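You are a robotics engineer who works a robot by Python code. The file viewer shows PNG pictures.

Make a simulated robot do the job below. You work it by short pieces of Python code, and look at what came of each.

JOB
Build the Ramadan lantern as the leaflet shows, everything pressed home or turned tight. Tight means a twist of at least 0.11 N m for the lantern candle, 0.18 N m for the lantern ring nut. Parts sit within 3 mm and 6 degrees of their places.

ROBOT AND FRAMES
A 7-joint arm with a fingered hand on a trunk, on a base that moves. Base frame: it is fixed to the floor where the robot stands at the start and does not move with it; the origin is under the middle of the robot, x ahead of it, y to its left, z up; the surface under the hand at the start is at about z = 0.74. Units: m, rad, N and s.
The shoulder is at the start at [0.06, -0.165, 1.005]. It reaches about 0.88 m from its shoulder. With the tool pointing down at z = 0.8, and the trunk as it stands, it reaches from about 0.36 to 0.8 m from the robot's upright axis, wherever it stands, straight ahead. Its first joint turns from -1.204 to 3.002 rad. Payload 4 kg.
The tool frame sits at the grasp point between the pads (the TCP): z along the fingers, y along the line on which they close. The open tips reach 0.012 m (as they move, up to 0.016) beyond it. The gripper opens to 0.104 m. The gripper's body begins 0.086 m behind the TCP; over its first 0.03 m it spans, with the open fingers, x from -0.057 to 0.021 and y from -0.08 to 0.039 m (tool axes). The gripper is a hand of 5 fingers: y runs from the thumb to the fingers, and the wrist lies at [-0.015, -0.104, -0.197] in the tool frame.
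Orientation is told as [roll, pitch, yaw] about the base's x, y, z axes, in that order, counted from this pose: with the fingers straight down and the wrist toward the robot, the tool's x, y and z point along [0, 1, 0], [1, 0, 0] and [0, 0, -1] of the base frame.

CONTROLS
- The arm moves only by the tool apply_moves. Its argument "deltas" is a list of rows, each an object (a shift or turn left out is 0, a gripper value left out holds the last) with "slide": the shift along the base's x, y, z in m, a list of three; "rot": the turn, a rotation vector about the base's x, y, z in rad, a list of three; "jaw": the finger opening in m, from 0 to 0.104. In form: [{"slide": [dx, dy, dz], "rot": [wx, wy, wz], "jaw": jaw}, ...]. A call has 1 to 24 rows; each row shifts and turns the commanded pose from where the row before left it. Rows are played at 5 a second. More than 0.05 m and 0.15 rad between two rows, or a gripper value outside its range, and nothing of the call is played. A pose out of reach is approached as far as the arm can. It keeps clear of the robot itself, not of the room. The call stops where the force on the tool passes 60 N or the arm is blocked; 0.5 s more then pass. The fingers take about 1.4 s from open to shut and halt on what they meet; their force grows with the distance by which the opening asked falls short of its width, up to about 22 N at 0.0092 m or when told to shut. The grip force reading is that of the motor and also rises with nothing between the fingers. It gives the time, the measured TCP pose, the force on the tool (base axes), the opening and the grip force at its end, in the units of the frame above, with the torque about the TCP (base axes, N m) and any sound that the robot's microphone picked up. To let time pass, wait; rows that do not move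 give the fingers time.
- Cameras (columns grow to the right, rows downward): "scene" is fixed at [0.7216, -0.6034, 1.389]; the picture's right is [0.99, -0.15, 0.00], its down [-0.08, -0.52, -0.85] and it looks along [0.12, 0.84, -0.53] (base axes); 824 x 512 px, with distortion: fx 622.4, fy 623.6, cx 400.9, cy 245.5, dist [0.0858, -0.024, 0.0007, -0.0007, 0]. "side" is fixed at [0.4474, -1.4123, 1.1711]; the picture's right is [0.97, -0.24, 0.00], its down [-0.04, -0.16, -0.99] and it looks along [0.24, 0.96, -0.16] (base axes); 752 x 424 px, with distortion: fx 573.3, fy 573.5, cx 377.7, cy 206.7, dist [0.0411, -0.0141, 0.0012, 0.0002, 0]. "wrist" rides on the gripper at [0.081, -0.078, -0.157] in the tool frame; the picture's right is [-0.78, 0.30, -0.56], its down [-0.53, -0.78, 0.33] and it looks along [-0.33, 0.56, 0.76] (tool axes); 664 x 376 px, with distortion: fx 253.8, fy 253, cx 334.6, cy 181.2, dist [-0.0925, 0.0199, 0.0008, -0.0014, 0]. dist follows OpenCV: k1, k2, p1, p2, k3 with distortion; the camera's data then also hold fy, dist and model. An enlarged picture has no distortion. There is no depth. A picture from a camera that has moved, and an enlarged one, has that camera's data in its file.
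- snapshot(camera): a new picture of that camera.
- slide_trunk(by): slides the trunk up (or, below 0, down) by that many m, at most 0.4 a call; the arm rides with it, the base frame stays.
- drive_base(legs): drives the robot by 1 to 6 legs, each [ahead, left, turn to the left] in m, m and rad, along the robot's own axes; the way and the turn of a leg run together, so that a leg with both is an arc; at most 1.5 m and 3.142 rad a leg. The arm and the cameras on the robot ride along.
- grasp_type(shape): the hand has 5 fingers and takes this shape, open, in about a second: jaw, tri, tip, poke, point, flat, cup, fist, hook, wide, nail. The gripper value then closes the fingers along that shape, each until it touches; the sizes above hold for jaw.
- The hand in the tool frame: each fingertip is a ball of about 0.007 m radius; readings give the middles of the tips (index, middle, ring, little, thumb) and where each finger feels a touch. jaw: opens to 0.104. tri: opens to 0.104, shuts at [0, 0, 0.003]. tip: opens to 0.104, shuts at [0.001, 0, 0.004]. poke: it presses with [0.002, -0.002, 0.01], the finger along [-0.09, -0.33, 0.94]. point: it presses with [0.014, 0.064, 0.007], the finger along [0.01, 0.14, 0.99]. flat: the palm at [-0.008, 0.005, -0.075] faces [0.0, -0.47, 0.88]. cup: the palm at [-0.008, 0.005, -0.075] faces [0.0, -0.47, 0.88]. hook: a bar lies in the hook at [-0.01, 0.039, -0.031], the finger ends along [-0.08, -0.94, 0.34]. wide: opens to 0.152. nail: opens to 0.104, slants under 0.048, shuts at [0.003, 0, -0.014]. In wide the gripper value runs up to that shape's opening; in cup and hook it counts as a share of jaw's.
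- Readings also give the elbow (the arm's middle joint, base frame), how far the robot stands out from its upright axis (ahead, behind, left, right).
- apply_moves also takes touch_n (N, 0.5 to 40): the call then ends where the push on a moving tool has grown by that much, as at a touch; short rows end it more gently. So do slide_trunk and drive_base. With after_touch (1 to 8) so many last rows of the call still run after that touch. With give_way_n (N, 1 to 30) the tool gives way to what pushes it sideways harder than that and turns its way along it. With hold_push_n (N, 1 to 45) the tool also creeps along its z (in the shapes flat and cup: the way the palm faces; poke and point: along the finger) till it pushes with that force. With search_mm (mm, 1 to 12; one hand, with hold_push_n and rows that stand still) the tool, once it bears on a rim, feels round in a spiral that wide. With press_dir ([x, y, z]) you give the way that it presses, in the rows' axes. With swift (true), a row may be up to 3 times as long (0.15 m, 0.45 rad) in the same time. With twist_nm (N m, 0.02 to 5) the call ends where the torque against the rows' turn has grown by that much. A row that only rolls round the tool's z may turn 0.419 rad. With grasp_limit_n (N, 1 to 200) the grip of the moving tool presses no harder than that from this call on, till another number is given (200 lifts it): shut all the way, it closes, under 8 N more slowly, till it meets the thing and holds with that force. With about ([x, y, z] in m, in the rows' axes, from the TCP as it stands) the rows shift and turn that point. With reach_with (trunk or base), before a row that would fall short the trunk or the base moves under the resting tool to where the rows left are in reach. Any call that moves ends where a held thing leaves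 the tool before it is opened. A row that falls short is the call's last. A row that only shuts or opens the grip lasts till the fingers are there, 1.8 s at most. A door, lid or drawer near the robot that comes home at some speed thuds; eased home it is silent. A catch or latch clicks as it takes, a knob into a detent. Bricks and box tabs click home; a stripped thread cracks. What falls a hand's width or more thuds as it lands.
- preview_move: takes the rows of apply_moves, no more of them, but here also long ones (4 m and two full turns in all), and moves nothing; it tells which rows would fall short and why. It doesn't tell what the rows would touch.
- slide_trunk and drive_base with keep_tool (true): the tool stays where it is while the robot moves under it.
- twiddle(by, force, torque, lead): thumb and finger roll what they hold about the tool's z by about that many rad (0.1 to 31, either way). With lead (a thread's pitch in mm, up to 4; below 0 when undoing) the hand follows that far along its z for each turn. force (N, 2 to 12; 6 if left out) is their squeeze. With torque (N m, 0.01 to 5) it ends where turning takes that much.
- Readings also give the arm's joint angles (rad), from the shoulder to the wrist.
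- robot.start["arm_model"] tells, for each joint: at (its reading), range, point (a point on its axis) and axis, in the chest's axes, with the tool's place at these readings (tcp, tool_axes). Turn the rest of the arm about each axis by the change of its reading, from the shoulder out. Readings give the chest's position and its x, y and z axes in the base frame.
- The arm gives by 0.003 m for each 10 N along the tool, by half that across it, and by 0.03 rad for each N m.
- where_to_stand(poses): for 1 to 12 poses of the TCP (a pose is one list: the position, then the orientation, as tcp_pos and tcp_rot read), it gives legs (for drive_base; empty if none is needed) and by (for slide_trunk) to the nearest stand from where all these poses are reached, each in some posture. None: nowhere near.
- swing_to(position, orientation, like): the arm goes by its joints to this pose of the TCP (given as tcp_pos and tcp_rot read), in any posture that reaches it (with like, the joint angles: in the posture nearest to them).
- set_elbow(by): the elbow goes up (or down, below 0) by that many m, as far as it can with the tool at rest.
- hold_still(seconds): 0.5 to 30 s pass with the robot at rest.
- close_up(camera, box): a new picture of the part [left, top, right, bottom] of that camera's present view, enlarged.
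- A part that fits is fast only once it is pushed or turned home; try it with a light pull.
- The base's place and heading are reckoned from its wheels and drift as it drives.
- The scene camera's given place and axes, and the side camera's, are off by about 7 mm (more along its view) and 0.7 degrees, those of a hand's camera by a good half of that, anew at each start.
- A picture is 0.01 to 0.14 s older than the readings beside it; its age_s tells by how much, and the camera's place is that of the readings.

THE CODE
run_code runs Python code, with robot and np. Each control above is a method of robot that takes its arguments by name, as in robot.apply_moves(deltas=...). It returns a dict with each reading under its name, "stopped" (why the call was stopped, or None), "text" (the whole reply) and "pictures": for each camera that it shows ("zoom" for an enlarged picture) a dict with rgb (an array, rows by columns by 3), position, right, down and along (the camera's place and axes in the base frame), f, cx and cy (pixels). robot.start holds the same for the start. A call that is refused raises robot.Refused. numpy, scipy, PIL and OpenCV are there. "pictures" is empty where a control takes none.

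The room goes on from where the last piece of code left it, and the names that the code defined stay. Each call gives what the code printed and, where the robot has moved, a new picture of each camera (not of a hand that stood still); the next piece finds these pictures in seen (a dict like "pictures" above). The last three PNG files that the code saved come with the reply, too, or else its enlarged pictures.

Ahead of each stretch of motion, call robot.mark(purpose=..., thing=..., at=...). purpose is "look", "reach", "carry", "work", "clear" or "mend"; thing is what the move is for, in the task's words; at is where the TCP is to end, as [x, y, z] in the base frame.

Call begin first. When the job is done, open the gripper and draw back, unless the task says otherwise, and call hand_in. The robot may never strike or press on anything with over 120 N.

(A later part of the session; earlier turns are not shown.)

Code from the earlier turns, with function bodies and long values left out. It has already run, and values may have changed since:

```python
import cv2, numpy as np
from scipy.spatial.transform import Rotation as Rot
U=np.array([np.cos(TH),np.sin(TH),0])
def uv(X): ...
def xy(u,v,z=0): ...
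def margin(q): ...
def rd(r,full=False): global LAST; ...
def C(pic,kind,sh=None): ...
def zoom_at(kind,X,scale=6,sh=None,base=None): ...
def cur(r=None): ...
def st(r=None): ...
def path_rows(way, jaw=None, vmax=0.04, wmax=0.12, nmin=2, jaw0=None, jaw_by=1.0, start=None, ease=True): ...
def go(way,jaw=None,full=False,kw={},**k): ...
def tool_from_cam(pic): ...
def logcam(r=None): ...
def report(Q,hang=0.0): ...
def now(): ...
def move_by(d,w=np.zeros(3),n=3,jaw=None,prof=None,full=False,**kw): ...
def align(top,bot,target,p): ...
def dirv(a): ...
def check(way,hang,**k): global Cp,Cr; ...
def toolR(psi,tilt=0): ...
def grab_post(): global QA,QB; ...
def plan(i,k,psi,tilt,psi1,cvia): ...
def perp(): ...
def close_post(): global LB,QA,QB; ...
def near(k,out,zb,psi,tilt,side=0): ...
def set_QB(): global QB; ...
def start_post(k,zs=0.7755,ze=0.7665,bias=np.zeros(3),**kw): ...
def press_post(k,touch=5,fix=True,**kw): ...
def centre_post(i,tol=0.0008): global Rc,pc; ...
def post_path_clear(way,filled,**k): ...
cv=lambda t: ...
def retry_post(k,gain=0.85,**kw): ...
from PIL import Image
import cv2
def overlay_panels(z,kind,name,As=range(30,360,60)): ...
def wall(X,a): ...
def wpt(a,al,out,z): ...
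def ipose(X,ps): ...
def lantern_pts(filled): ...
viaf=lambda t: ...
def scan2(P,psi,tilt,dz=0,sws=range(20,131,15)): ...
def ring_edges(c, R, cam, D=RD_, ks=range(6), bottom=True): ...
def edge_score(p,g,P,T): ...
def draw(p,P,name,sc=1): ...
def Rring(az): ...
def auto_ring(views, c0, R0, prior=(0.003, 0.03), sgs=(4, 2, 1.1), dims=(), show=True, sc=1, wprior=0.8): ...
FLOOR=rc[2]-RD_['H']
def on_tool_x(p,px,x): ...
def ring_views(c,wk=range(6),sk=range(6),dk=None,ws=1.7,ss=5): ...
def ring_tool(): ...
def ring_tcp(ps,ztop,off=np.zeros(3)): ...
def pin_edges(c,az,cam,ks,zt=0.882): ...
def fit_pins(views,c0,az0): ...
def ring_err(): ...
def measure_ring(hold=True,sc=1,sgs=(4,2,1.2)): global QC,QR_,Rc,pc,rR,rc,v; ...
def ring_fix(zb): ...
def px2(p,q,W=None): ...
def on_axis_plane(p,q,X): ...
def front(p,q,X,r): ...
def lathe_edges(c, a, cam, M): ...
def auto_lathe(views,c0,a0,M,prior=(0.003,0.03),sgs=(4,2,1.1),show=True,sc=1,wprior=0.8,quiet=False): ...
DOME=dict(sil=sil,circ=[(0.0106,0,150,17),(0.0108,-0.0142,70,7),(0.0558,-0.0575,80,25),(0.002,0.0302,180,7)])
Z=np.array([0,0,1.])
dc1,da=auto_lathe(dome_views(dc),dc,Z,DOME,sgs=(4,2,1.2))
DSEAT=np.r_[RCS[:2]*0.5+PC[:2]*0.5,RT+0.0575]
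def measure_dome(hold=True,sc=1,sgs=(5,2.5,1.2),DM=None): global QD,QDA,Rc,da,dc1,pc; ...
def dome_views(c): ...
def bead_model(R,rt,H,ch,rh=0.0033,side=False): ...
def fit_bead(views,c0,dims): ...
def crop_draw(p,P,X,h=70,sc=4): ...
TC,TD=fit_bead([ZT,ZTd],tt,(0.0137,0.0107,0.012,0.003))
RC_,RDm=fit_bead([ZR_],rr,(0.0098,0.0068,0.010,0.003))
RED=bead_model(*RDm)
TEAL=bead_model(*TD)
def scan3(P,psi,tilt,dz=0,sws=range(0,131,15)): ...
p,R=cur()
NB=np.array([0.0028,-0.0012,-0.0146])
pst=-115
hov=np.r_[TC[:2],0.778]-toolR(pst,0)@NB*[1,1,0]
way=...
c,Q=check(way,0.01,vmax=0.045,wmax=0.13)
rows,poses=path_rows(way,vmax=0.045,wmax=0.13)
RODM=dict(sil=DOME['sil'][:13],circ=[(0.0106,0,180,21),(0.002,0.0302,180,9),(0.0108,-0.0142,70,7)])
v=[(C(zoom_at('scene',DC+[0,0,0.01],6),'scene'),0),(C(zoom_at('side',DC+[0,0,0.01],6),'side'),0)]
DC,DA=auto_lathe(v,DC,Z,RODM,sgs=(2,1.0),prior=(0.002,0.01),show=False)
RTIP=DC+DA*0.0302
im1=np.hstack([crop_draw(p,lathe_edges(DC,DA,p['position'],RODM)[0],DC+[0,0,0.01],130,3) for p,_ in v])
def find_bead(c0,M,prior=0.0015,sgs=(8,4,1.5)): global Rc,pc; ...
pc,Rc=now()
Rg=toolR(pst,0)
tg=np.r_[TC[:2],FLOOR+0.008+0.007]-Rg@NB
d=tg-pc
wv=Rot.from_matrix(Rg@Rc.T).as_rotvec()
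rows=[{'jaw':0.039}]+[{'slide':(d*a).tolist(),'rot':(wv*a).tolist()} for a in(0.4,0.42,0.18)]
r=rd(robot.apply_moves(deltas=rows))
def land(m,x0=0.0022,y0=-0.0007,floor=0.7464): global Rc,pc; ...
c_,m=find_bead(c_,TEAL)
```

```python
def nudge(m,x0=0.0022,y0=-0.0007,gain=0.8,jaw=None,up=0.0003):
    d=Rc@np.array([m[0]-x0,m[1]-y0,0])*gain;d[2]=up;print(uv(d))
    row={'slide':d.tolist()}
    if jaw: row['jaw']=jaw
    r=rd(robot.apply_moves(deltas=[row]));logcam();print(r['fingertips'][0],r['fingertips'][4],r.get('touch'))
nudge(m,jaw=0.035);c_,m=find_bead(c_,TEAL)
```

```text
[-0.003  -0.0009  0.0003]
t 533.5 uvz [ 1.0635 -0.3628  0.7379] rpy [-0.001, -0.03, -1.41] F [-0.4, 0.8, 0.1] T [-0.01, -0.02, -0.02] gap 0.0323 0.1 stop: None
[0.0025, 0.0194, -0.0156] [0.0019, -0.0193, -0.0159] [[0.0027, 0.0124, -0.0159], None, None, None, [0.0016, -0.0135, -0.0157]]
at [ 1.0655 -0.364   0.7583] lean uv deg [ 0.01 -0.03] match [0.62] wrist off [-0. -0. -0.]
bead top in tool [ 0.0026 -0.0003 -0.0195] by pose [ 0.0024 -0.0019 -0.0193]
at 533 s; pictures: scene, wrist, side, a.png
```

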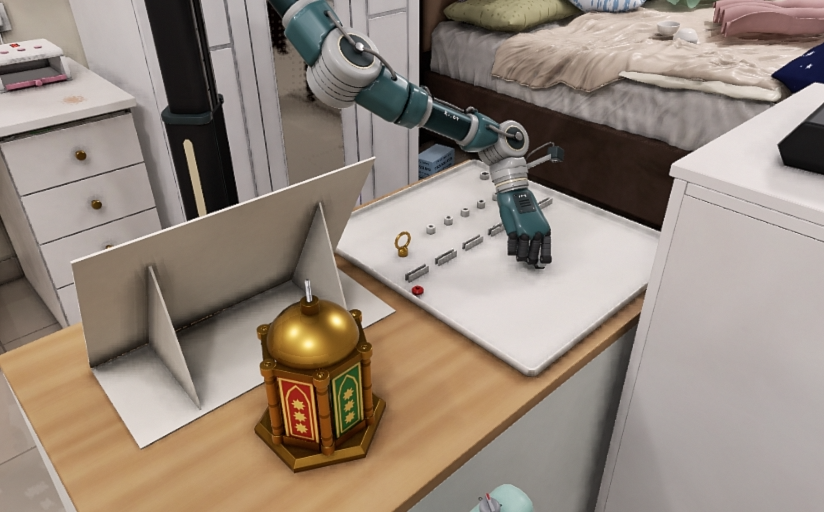

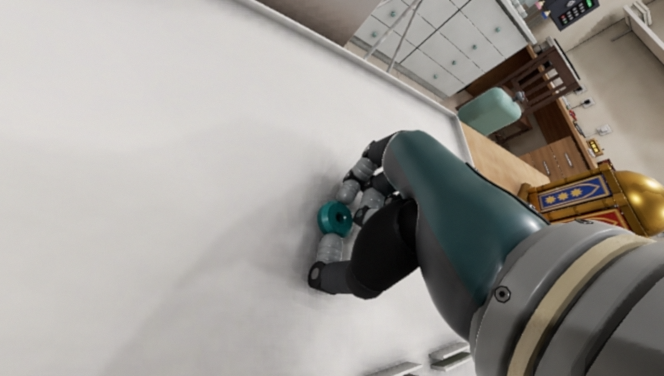

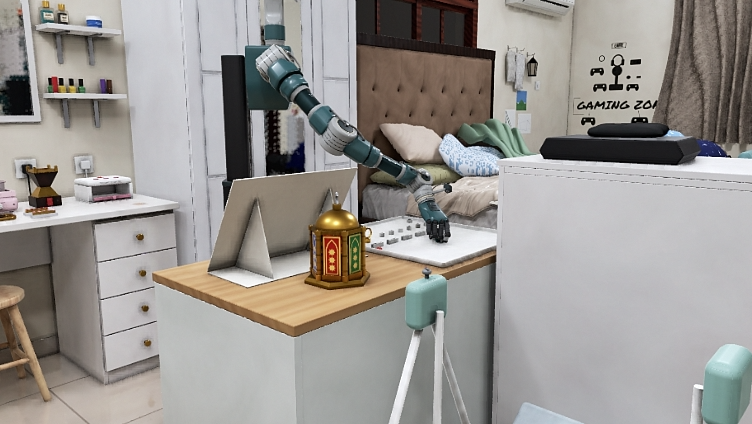

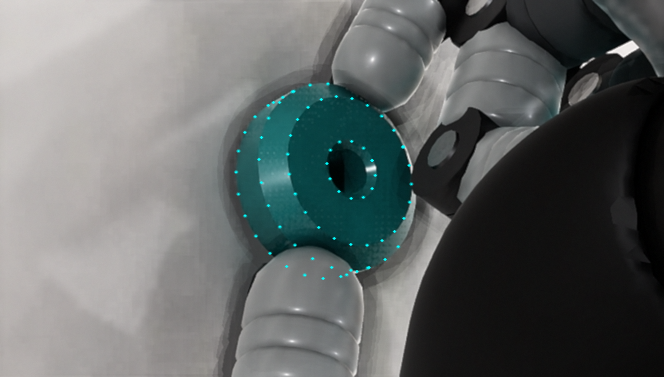

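```python
r=rd(robot.apply_moves(deltas=[{},{},{'jaw':0.0}],grasp_limit_n=6,hold_push_n=3));logcam();print(r['fingertips'][0],r['fingertips'][4],r.get('touch'))
c_,m=find_bead(c_,TEAL,sgs=(4,1.5))
robot.mark(purpose='carry',thing='teal bead',at=(DC+[0,0,-0.007]).tolist())
r=rd(robot.apply_moves(deltas=[{'slide':[0,0,0.003]},{'slide':[0,0,0.006]},{'slide':[0,0,0.008]}]));logcam();print(r['fingertips'][0],r['fingertips'][4],r.get('touch'))
pc,Rc=now();c0=pc+Rc@m
v=[(C(zoom_at('wrist',c0-[0,0,0.004],5),'wrist'),0)]
bc,ba=auto_lathe(v,c0,Z,TEAL,prior=(0.0015,0.05),sgs=(6,3,1.5));print(Rc.T@(bc-pc),Rc.T@ba)
Image.fromarray(zoom_at('side',c0,6)['rgb']).save('b.png')
```

```text
t 534.6 uvz [ 1.0641 -0.3626  0.738 ] rpy [-0.001, -0.03, -1.41] F [0.2, 0.1, 2.7] T [-0.03, -0.04, -0.01] gap 0.0246 3.2 stop: None
[0.0029, 0.0174, -0.0128] [0.0022, -0.0203, -0.015] [[0.0052, 0.0129, -0.0102], None, None, None, [0.0006, -0.0166, -0.0119]]
at [ 1.0657 -0.3635  0.7579] lean uv deg [ 0.   -0.01] match [0.61] wrist off [-0. -0. -0.]
bead top in tool [ 0.0021 -0.0004 -0.0191] by pose [ 0.0022  0.0001 -0.0195]
t 535.8 uvz [ 1.0626 -0.3617  0.7522] rpy [-0.001, -0.03, -1.41] F [-0.1, 0.4, 0.0] T [0.04, 0.01, 0.02] gap 0.021 6.1 stop: None
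[0.0028, 0.0174, -0.0133] [0.0018, -0.0197, -0.0155] [[0.0022, 0.0134, -0.0122], None, None, None, [0.0012, -0.0135, -0.0114]]
at [ 1.0634 -0.3629  0.7727] lean uv deg [ 1.71 -0.62] match [0.64] wrist off [-0. -0. -0.]
[ 0.0023 -0.0002 -0.0189] [ 0.0292  0.0295 -0.9991]
at 536 s; pictures: scene, wrist, side, a.png, b.png
```

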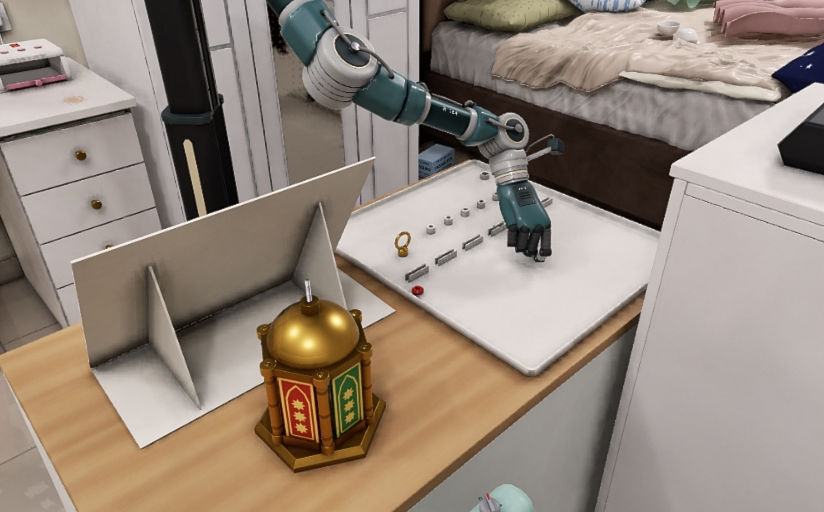

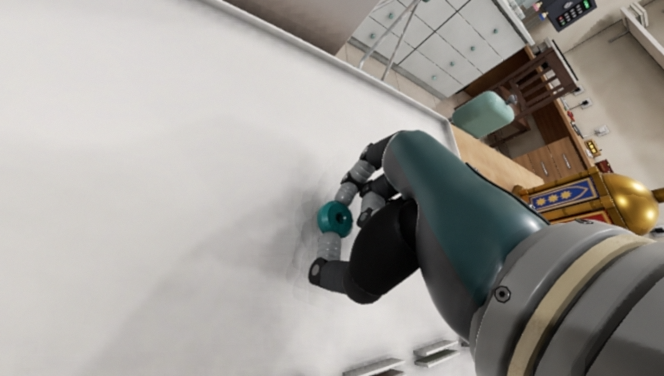

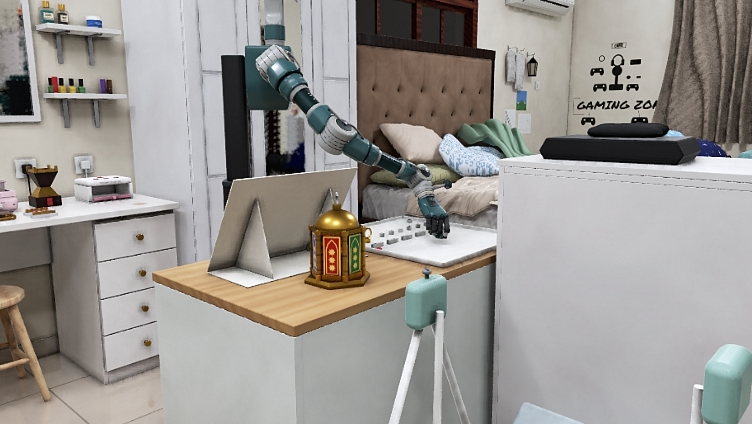

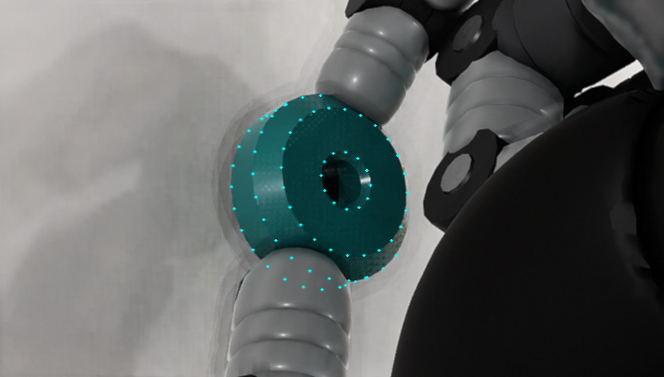

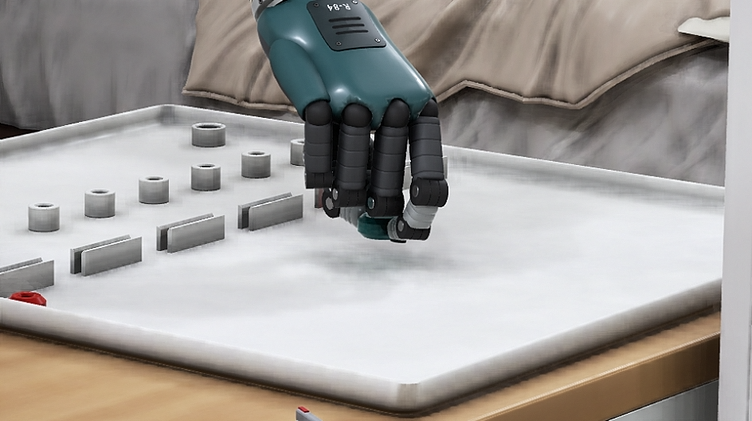

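```python
QBD=Rc.T@(bc-pc);QBA=Rc.T@ba;psr=-195;p,R=cur()
tg=RTIP+[0,0,0.012+0.008]-toolR(psr,0)@QBD
way=[(p+[0,0,0.02],-116,0),(xy(0.96,-0.375,0.87),-135,0),(xy(0.76,-0.392,0.972),-170,0),(xy(0.63,-0.395,0.982),-189,0),(tg,psr,0)]
c,Q=check(way,0.01,vmax=0.04,wmax=0.12);assert c>0.03 and min(margin(q) for q in Q)>0.08
r=go(way,vmax=0.04,wmax=0.12);logcam();print(r.get('touch'))
def side_model(M):
    R_,rt,H,ch=M['dims'];return dict(sil=M['sil'],circ=[(rt,0,180,19),(R_,-ch,80,11),(R_,-H+ch,80,11),(rt,-H,50,7)])
def measure_bead(M,hold=True,sgs=(5,2.5,1.2),prior=(0.002,0.04)):
    global pc,Rc,bc,ba,QBD,QBA
    pc,Rc=now();c0,a0=(pc+Rc@QBD,Rc@QBA) if hold else (bc,ba);H=M['dims'][2];X=c0-[0,0,0.008]
    v=[(C(zoom_at('scene',X,6),'scene'),0,M),(C(zoom_at('side',X,6),'side'),0,side_model(M)),(C(zoom_at('wrist',X,5),'wrist'),1,M)]
    bc,ba=auto_lathe(v,c0,a0,M,prior=prior,sgs=sgs,show=False,wprior=1.2);QBD=Rc.T@(bc-pc);QBA=Rc.T@ba
    Image.fromarray(np.hstack([cv2.resize(crop_draw(p,lathe_edges(bc,ba,p['position'],m_)[0],X,h,4),(640,640)) for (p,_,m_),h in zip(v,(130,80,180))])).save('a.png')
    print('   in tool',QBD,QBA,'bottom - rod tip mm',(uv(bc-ba*H-RTIP)*1e3).round(1))
measure_bead(TEAL)
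```

```text
rows 17 min clear 0.077 at row 9 min margin 0.15 err 0.0000 max dq 0.14 end sw 72 [ 0.14  1.48 -0.54  1.1   1.13 -1.6   2.28]
t 540.2 uvz [ 0.5642 -0.392   0.9699] rpy [-0.001, -0.038, -2.798] F [0.4, 0.3, -0.1] T [-0.01, 0.0, 0.02] gap 0.0209 6.1 stop: None
   psi 165.5 sw 70 q [ 0.127  1.508 -0.553  1.14   1.152 -1.593  2.3  ] elbow [ 0.592  -0.1186  1.2929] chest z 1.3222 leaflet hand 0.13
   miss mm [ 2.1 -0.7  0.3]
[[0.002, 0.0125, -0.0117], None, None, None, [0.0021, -0.0131, -0.0118]]
at [ 0.5632 -0.3953  0.9883] lean uv deg [ 1.07 -0.85] match [0.61, 0.62, 0.6] wrist off [0.1 0.9 0.1]
   in tool [ 0.0033 -0.0003 -0.0188] [ 0.0083  0.0162 -0.9998] bottom - rod tip mm [ 0.8 -1.3  7.8]
at 540 s; pictures: scene, wrist, side, a.png
```

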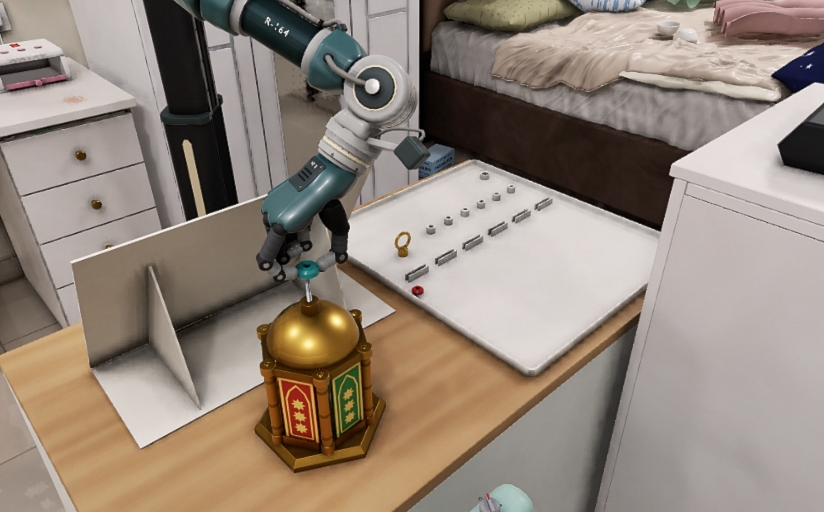

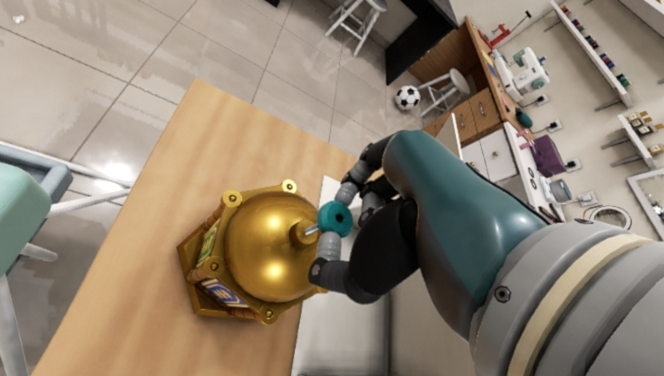

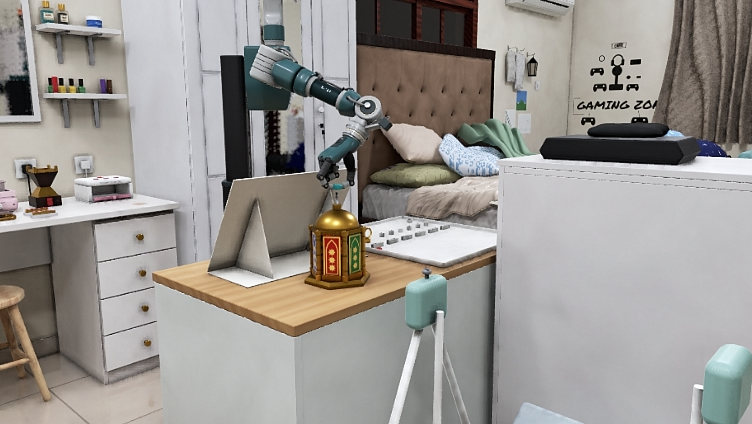

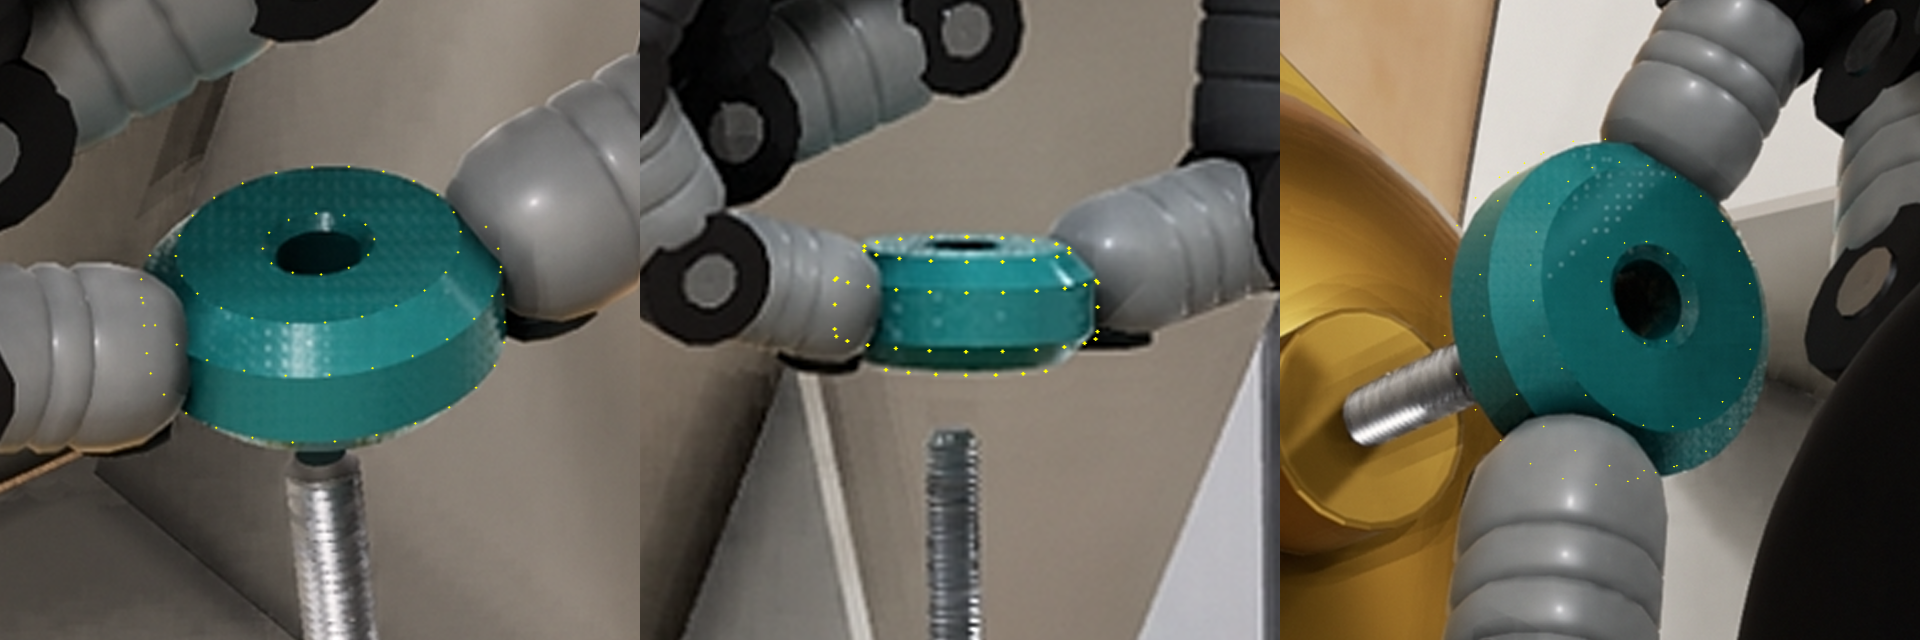

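```python
def bead_fix(M,h,gain=1.0,wg=0.6):
    H=M['dims'][2];d,wv=align(bc,bc-ba*H,RTIP+[0,0,h],pc);d[:2]*=gain;print(uv(d),np.degrees(wv));return d,wv*wg
d,wv=bead_fix(TEAL,0.002,0.8)
move_by(d,wv,n=2,touch_n=2);logcam();measure_bead(TEAL)
```

```text
[-0.0005  0.001  -0.0059] [-0.0992 -1.3586  0.    ]
t 541.0 uvz [ 0.5635 -0.39    0.9637] rpy [0.003, -0.029, -2.801] F [-0.2, -0.1, -0.6] T [-0.03, 0.01, 0.0] gap 0.0209 6.6 stop: None
at [ 0.5615 -0.3938  0.983 ] lean uv deg [ 0.31 -0.12] match [0.61, 0.62, 0.6] wrist off [-0.2  0.5  0.1]
   in tool [ 0.003  -0.0006 -0.019 ] [ 0.0031  0.0201 -0.9998] bottom - rod tip mm [-0.8  0.   2.5]
at 541 s; pictures: scene, wrist, side, a.png
```

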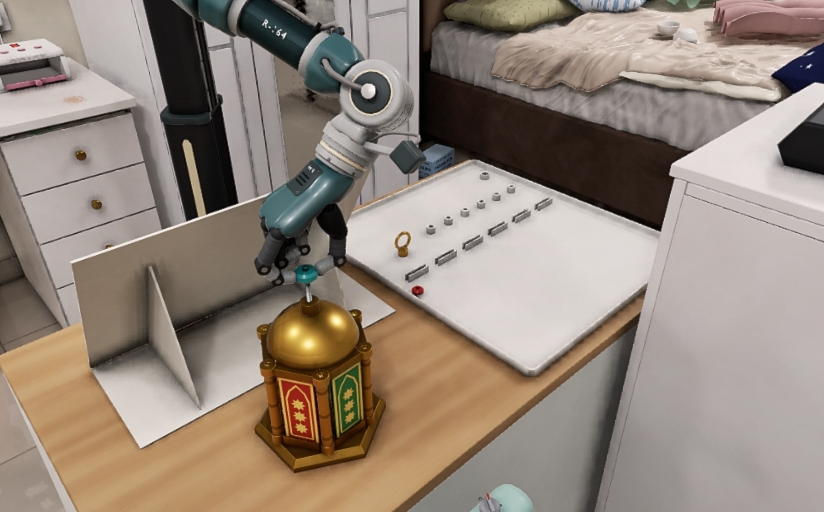

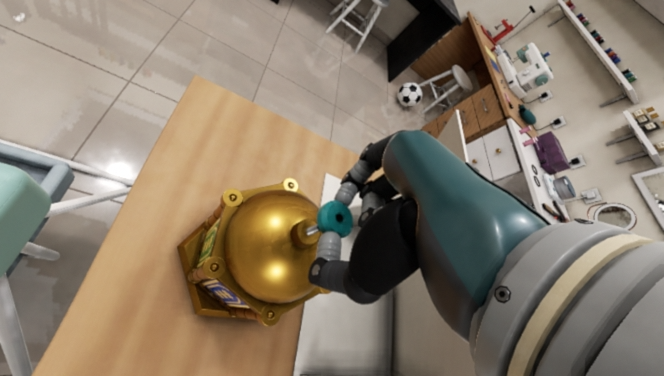

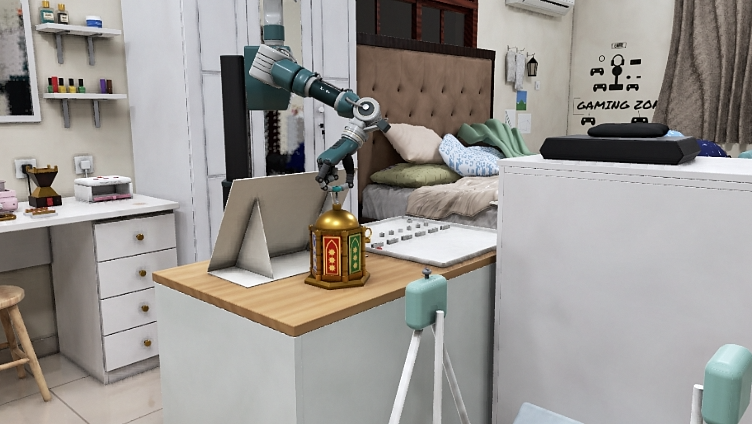

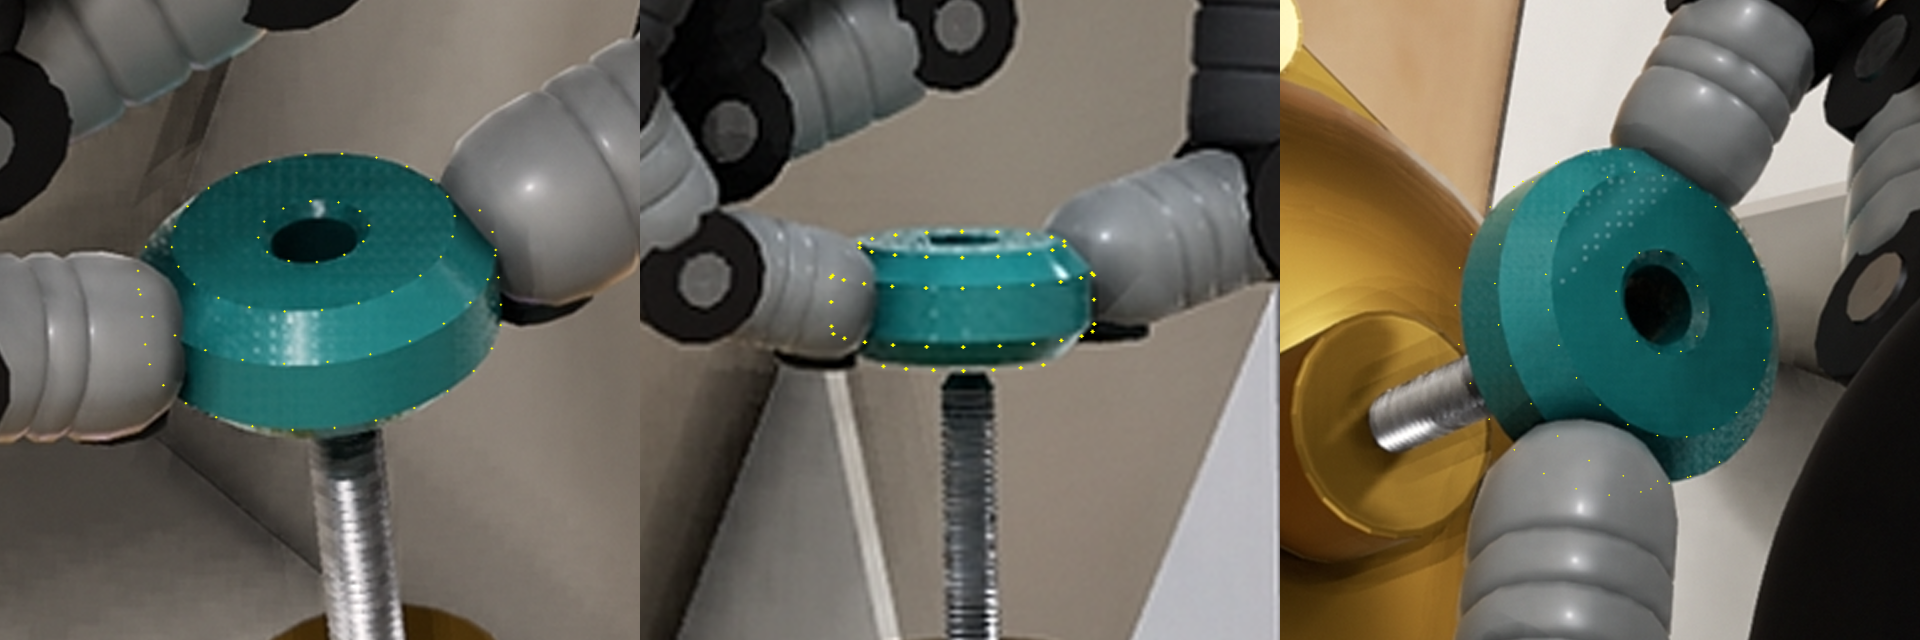

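```python
rows=[{'slide':(U*0.0006+[0,0,-0.0015]).tolist()}]+[{'slide':[0,0,-0.002]}]*3+[{'slide':[0,0,-0.0035]}]*6+[{'slide':[0,0,-0.002]}]*4
r=rd(robot.apply_moves(deltas=rows,touch_n=2.5));print([l for l in r['text'].split('\n') if 'heard' in l],r.get('touch'));logcam();measure_bead(TEAL)
```

```text
t 544.5 uvz [ 0.564  -0.3913  0.9317] rpy [0.004, -0.025, -2.801] F [0.4, -0.3, 1.1] T [0.0, -0.01, 0.0] gap 0.0209 5.9 stop: stopped in row 14: the force on the tool changed by as much as was asked; the commanded pose now lies on the row's line, as far along as the tool got
[] [[0.0019, 0.0128, -0.0121], None, None, None, [0.0003, -0.013, -0.012]]
at [ 0.5621 -0.3944  0.951 ] lean uv deg [ 1.34 -0.57] match [0.61, 0.61, 0.59] wrist off [ 0.6 -0.2 -0.6]
   in tool [ 0.0025  0.0005 -0.0201] [ 0.0069  0.0021 -1.    ] bottom - rod tip mm [ -0.5  -0.5 -29.5]
at 544 s; pictures: scene, wrist, side, a.png
```

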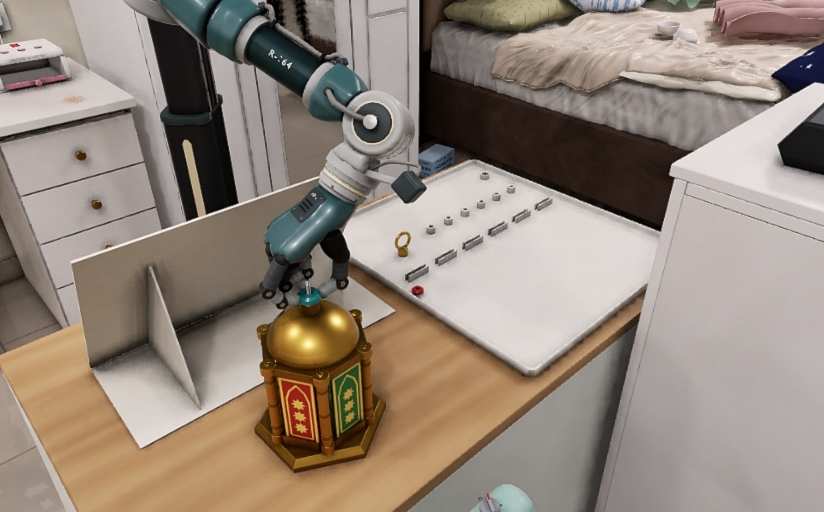

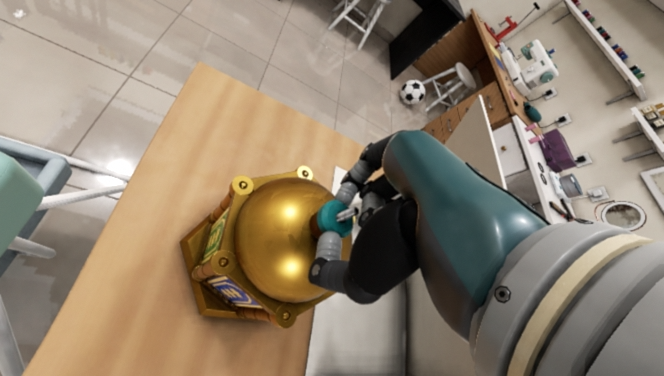

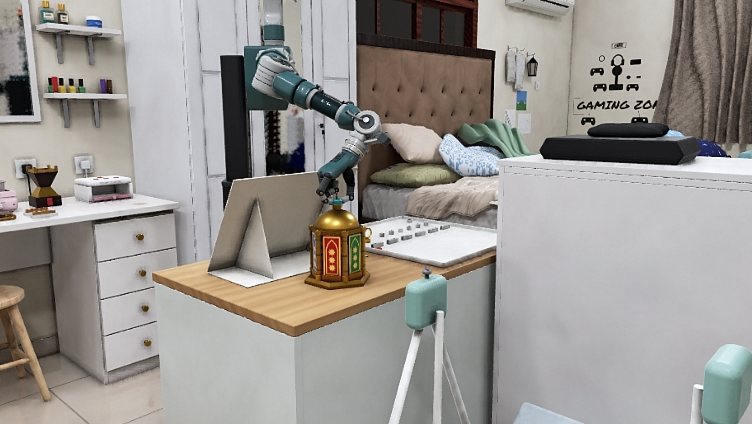

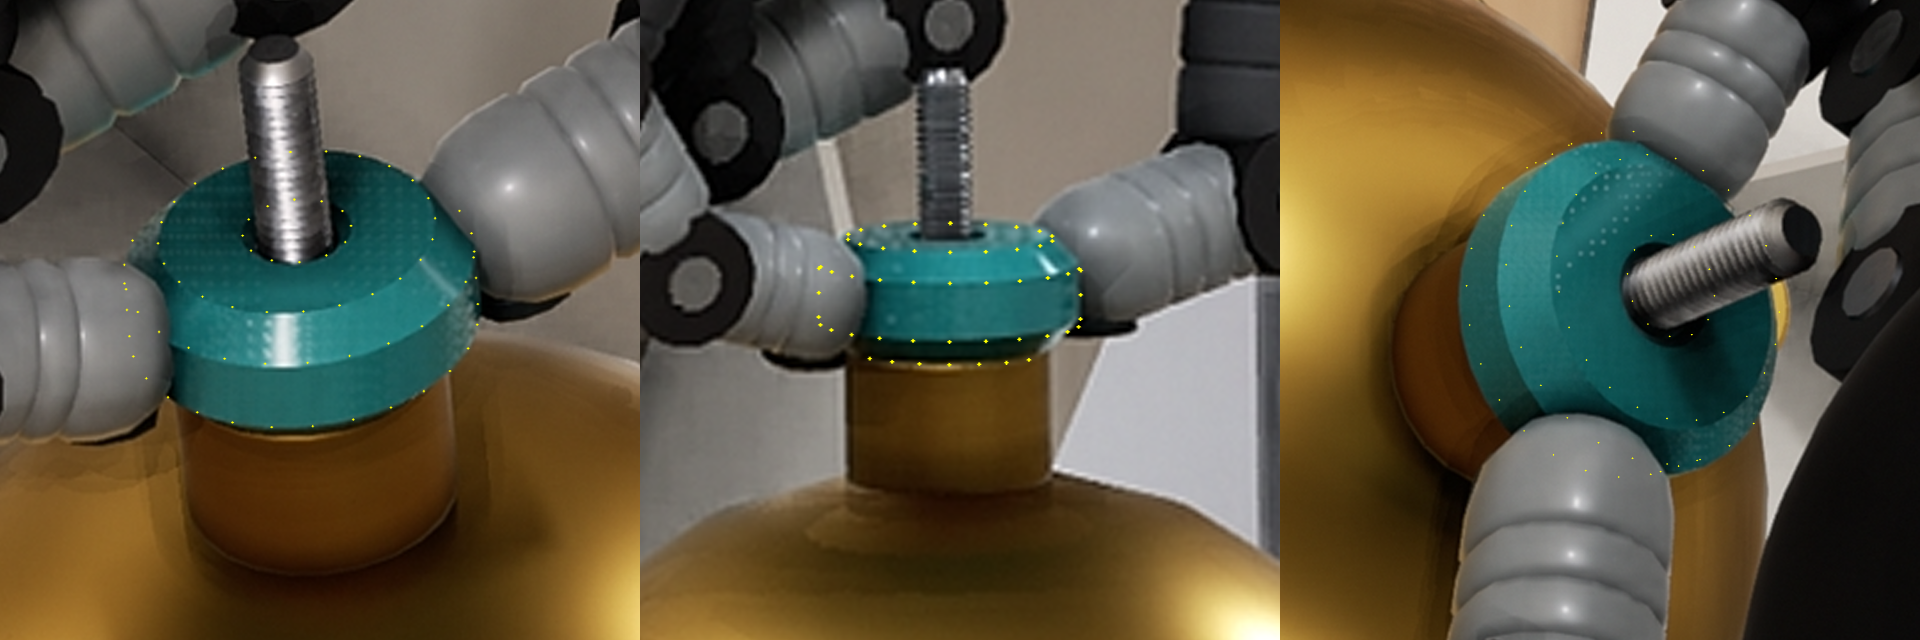

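```python
TEALC=bc.copy();p,R=cur();robot.mark(purpose='clear',thing='teal bead',at=(p+[0,0,0.045]).tolist())
ROLL=1.5;psq=-190;IO=np.array([0.002,0.059,0.003])
start=np.r_[(RC_+dirv(120)*0.0205)[:2],FLOOR+0.0105];hov=start+[0,0,0.022]-toolR(psq,0)@IO
way=[(p+[0,0,0.02],-195,0),(p+[0,0,0.046]+U*0.004,-195,0),(xy(0.70,-0.385,0.975),-193,0),(xy(0.86,-0.34,0.89),-191,0),(hov+[0,0,0.035],psq,0),(hov,psq,0)]
c,Q=check(way,0.01,vmax=0.04,wmax=0.13);report(Q[::2])
rows,poses=path_rows(way,vmax=0.04,wmax=0.13)
for i,((P,R_),x) in enumerate(zip(poses,rows)):
    x['jaw']=0.04 if uv(P)[0]<0.66 else 0.104;print(uv(P).round(3),x['jaw'])
```

```text
rows 14 min clear 0.041 at row 8 min margin 0.00 err 0.0007 max dq 0.10 end sw 112 [ 0.46  0.74 -0.73  1.19  0.68 -1.83  2.77]
[ 0.564 -0.391  0.952] low 0.952 psi  165 lean  1 sw  73 el [ 0.59 -0.12  1.27] tool 0.081 [ 0.14  1.45 -0.55  1.09  1.12 -1.58  2.29]
[ 0.622 -0.391  0.977] low 0.977 psi  166 lean  1 sw  82 el [ 0.6  -0.13  1.27] tool 0.077 [ 0.24  1.42 -0.51  1.21  1.05 -1.74  2.36]
[ 0.703 -0.385  0.975] low 0.975 psi  167 lean  0 sw  95 el [ 0.63 -0.14  1.23] tool 0.065 [ 0.41  1.28 -0.52  1.29  0.92 -1.92  2.43]
[ 0.779 -0.375  0.952] low 0.952 psi  168 lean  0 sw 104 el [ 0.67 -0.15  1.19] tool 0.051 [ 0.53  1.1  -0.58  1.29  0.82 -2.01  2.51]
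[ 0.844 -0.355  0.909] low 0.909 psi  169 lean  1 sw 109 el [ 0.71 -0.15  1.16] tool 0.045 [ 0.58  0.95 -0.65  1.25  0.76 -2.    2.6 ]
[ 0.882 -0.305  0.86 ] low 0.860 psi  170 lean  1 sw 111 el [ 0.73 -0.13  1.13] tool 0.048 [ 0.5   0.86 -0.67  1.32  0.74 -1.98  2.74]
[ 0.896 -0.28   0.798] low 0.798 psi  170 lean  1 sw 112 el [ 0.74 -0.11  1.1 ] fore 0.057 [ 0.46  0.76 -0.72  1.23  0.69 -1.87  2.78]
[ 0.564 -0.391  0.952] 0.04
[ 0.582 -0.391  0.978] 0.04
[ 0.622 -0.391  0.977] 0.04
[ 0.663 -0.389  0.976] 0.104
[ 0.703 -0.385  0.975] 0.104
[ 0.742 -0.38   0.967] 0.104
[ 0.779 -0.375  0.952] 0.104
[ 0.813 -0.368  0.932] 0.104
[ 0.844 -0.355  0.909] 0.104
[ 0.865 -0.333  0.883] 0.104
[ 0.882 -0.305  0.86 ] 0.104
[ 0.895 -0.282  0.83 ] 0.104
[ 0.896 -0.28   0.798] 0.104
[ 0.896 -0.28   0.783] 0.104
at 544 s; pictures: none, as the robot has not moved
```

```python
psq=-183;hov=start+[0,0,0.022]-toolR(psq,0)@IO
way=[(p+[0,0,0.02],-195,0),(p+[0,0,0.046]+U*0.004,-194,0),(xy(0.69,-0.388,0.97),-183,0),(xy(0.86,-0.345,0.87),-177,0),(hov+[0,0,0.03],psq+1,0),(hov,psq,0)]
c,Q=check(way,0.01,vmax=0.04,wmax=0.13);assert c>0.03 and min(margin(q) for q in Q)>0.06
rows,poses=path_rows(way,vmax=0.04,wmax=0.13)
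for (P,R_),x in zip(poses,rows): x['jaw']=0.04 if uv(P)[0]<0.66 else 0.104
rd(robot.apply_moves(deltas=[{'jaw':0.04}]))
robot.mark(purpose='reach',thing='red bead',at=(hov-[0,0,0.022]).tolist())
r=rd(robot.apply_moves(deltas=rows));st();w=logcam();pc,Rc=tool_from_cam(w);print(r['fingertips'])
IO=np.array(r['fingertips'][0]);print('index',uv(pc+Rc@IO),'thumb',uv(pc+Rc@np.array(r['fingertips'][4])),'start',uv(start))
W9=C(zoom_at('wrist',start+[0,0,0.005],5),'wrist');Image.fromarray(W9['rgb']).resize((1328,752),Image.LANCZOS).save('a.png')
S9=C(zoom_at('scene',start+[0,0,0.015],6),'scene');Image.fromarray(S9['rgb']).save('b.png')
Image.fromarray(zoom_at('side',start+[0,0,0.015],6)['rgb']).save('c.png')
```

```text
rows 14 min clear 0.043 at row 9 min margin 0.09 err 0.0000 max dq 0.10 end sw 113 [ 0.41  0.75 -0.71  1.27  0.61 -1.83  2.7 ]
t 546.0 uvz [ 0.564  -0.3913  0.9314] rpy [0.004, -0.027, -2.802] F [-1.0, -0.8, -0.5] T [-0.05, 0.0, -0.01] gap 0.0404 0.1 stop: None
t 549.8 uvz [ 0.8951 -0.272   0.7862] rpy [0.005, 0.028, -2.598] F [0.0, -0.7, -0.8] T [0.03, 0.0, -0.01] gap 0.0981 0.1 stop: None
   psi 176.9 sw 112 q [ 0.393  0.766 -0.696  1.304  0.614 -1.838  2.712] elbow [ 0.7361 -0.1012  1.0937] chest z 1.3211 leaflet fore 0.061
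[[0.0001, 0.0587, 0.002], [-0.0093, -0.0045, -0.047], [-0.0248, -0.0072, -0.0561], [-0.0373, -0.0077, -0.0629], [-0.0002, -0.0591, 0.0014]]
index [ 0.8353 -0.2687  0.7829] thumb [ 0.9529 -0.275   0.7868] start [ 0.8374 -0.2714  0.7569]
at 550 s; pictures: scene, wrist, side, a.png, b.png, c.png
```

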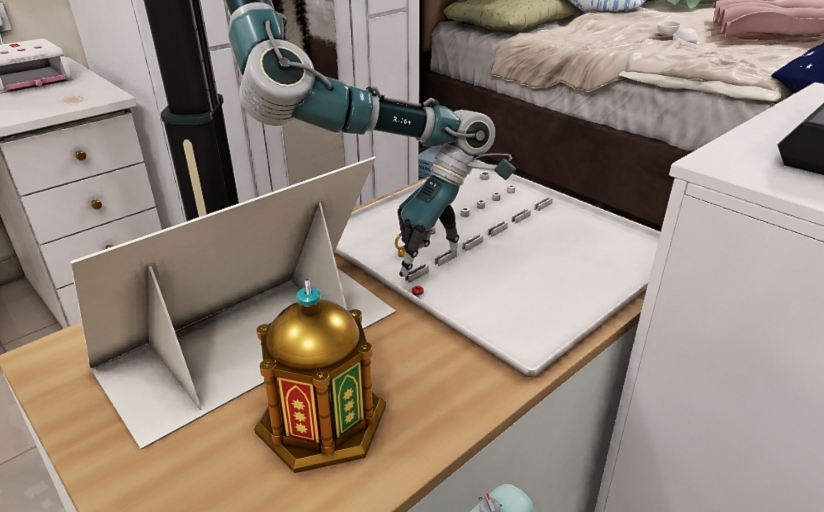

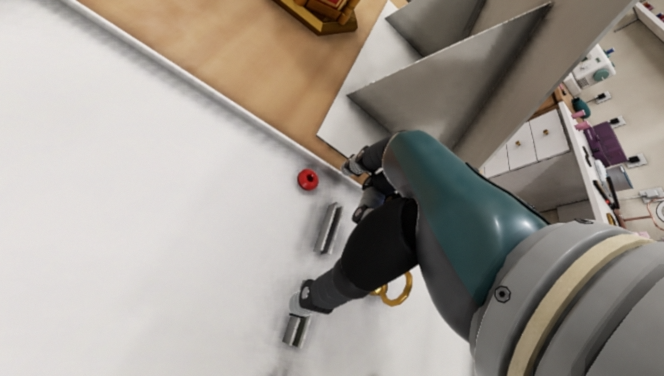

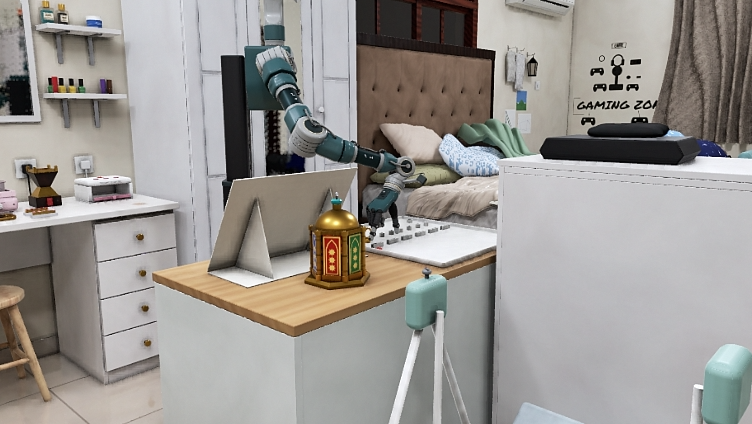

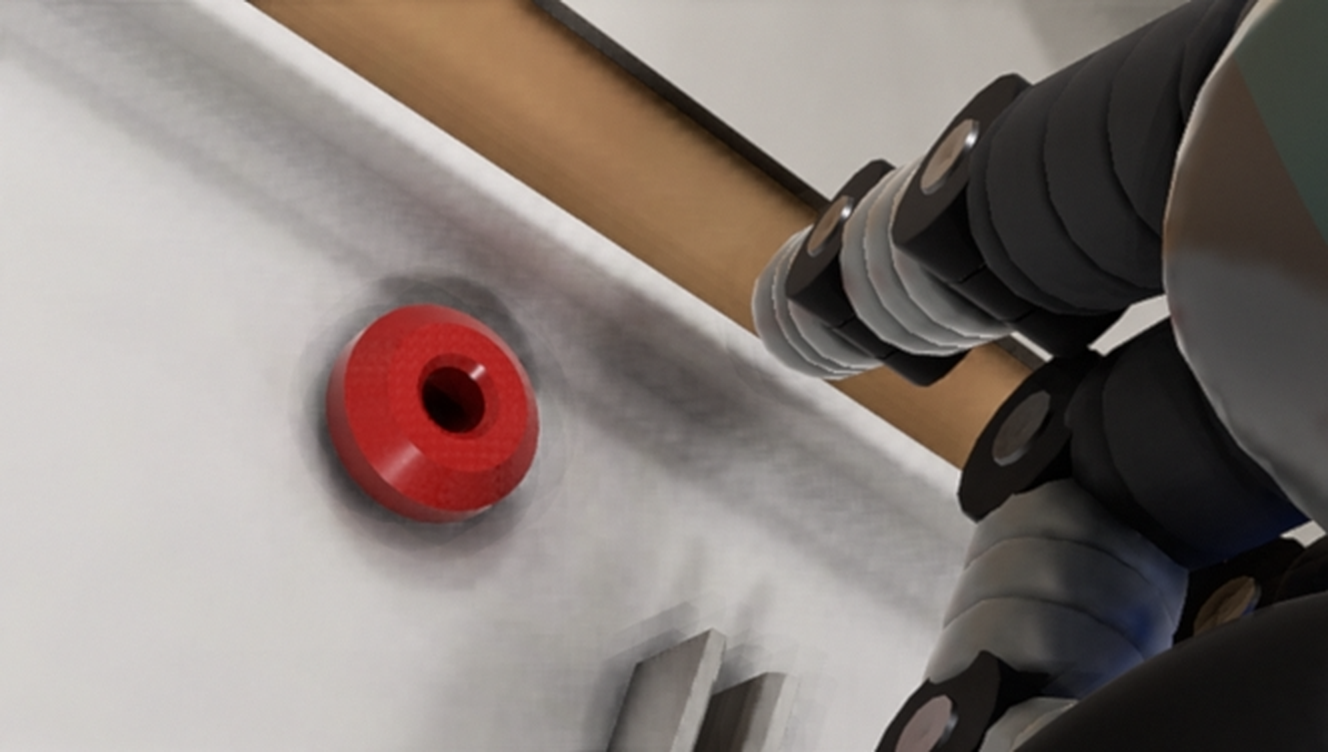

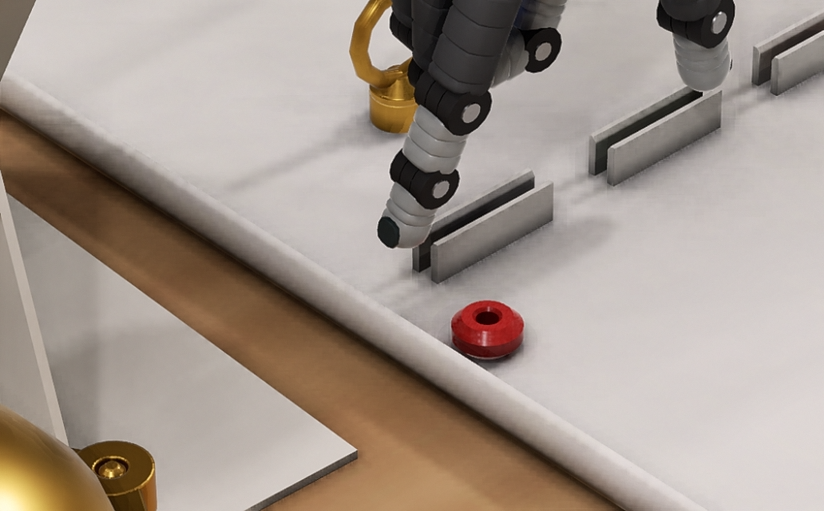

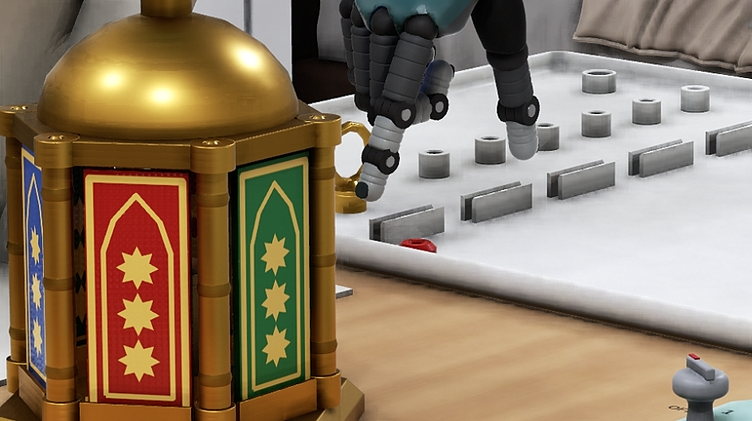

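```python
c_,m=find_bead(RC_,RED,sgs=(6,3,1.5))
tip=pc+Rc@IO;d=np.r_[c_[:2],RC_[2]+0.0055]-tip;print(uv(d))
dxy=d*[1,1,0]
rows=[{'slide':(dxy*0.45+[0,0,-0.004]).tolist()},{'slide':(dxy*0.45+[0,0,-0.006]).tolist()},{'slide':(dxy*0.1+[0,0,d[2]+0.010+0.006]).tolist()}]
r=rd(robot.apply_moves(deltas=rows));logcam();c_,m=find_bead(c_,RED,sgs=(6,3,1.5));print('bead - index, world mm',(uv(Rc@(m-IO))*1e3).round(1))
Image.fromarray(zoom_at('scene',RC_+[0,0,0.01],6)['rgb']).save('b.png')
```

```text
at [ 0.8478 -0.2894  0.7565] lean uv deg [-0.   -0.04] match [0.64] wrist off [-0. -0. -0.]
bead top in tool [0.0199 0.0458 0.0289] by pose [0.0196 0.0459 0.0287]
[ 0.0125 -0.0207 -0.0207]
t 550.7 uvz [ 0.9079 -0.2931  0.7698] rpy [0.002, 0.026, -2.601] F [0.1, 0.4, -0.5] T [0.0, -0.03, 0.0] gap 0.0981 0.1 stop: None
at [ 0.8483 -0.2901  0.7557] lean uv deg [ 0.   -0.03] match [0.64] wrist off [-0. -0. -0.]
bead top in tool [-0.0007  0.0607  0.0119] by pose [-0.0013  0.0612  0.0111]
bead - index, world mm [-1.7  0.8 -9.9]
at 551 s; pictures: scene, wrist, side, a.png, b.png
```

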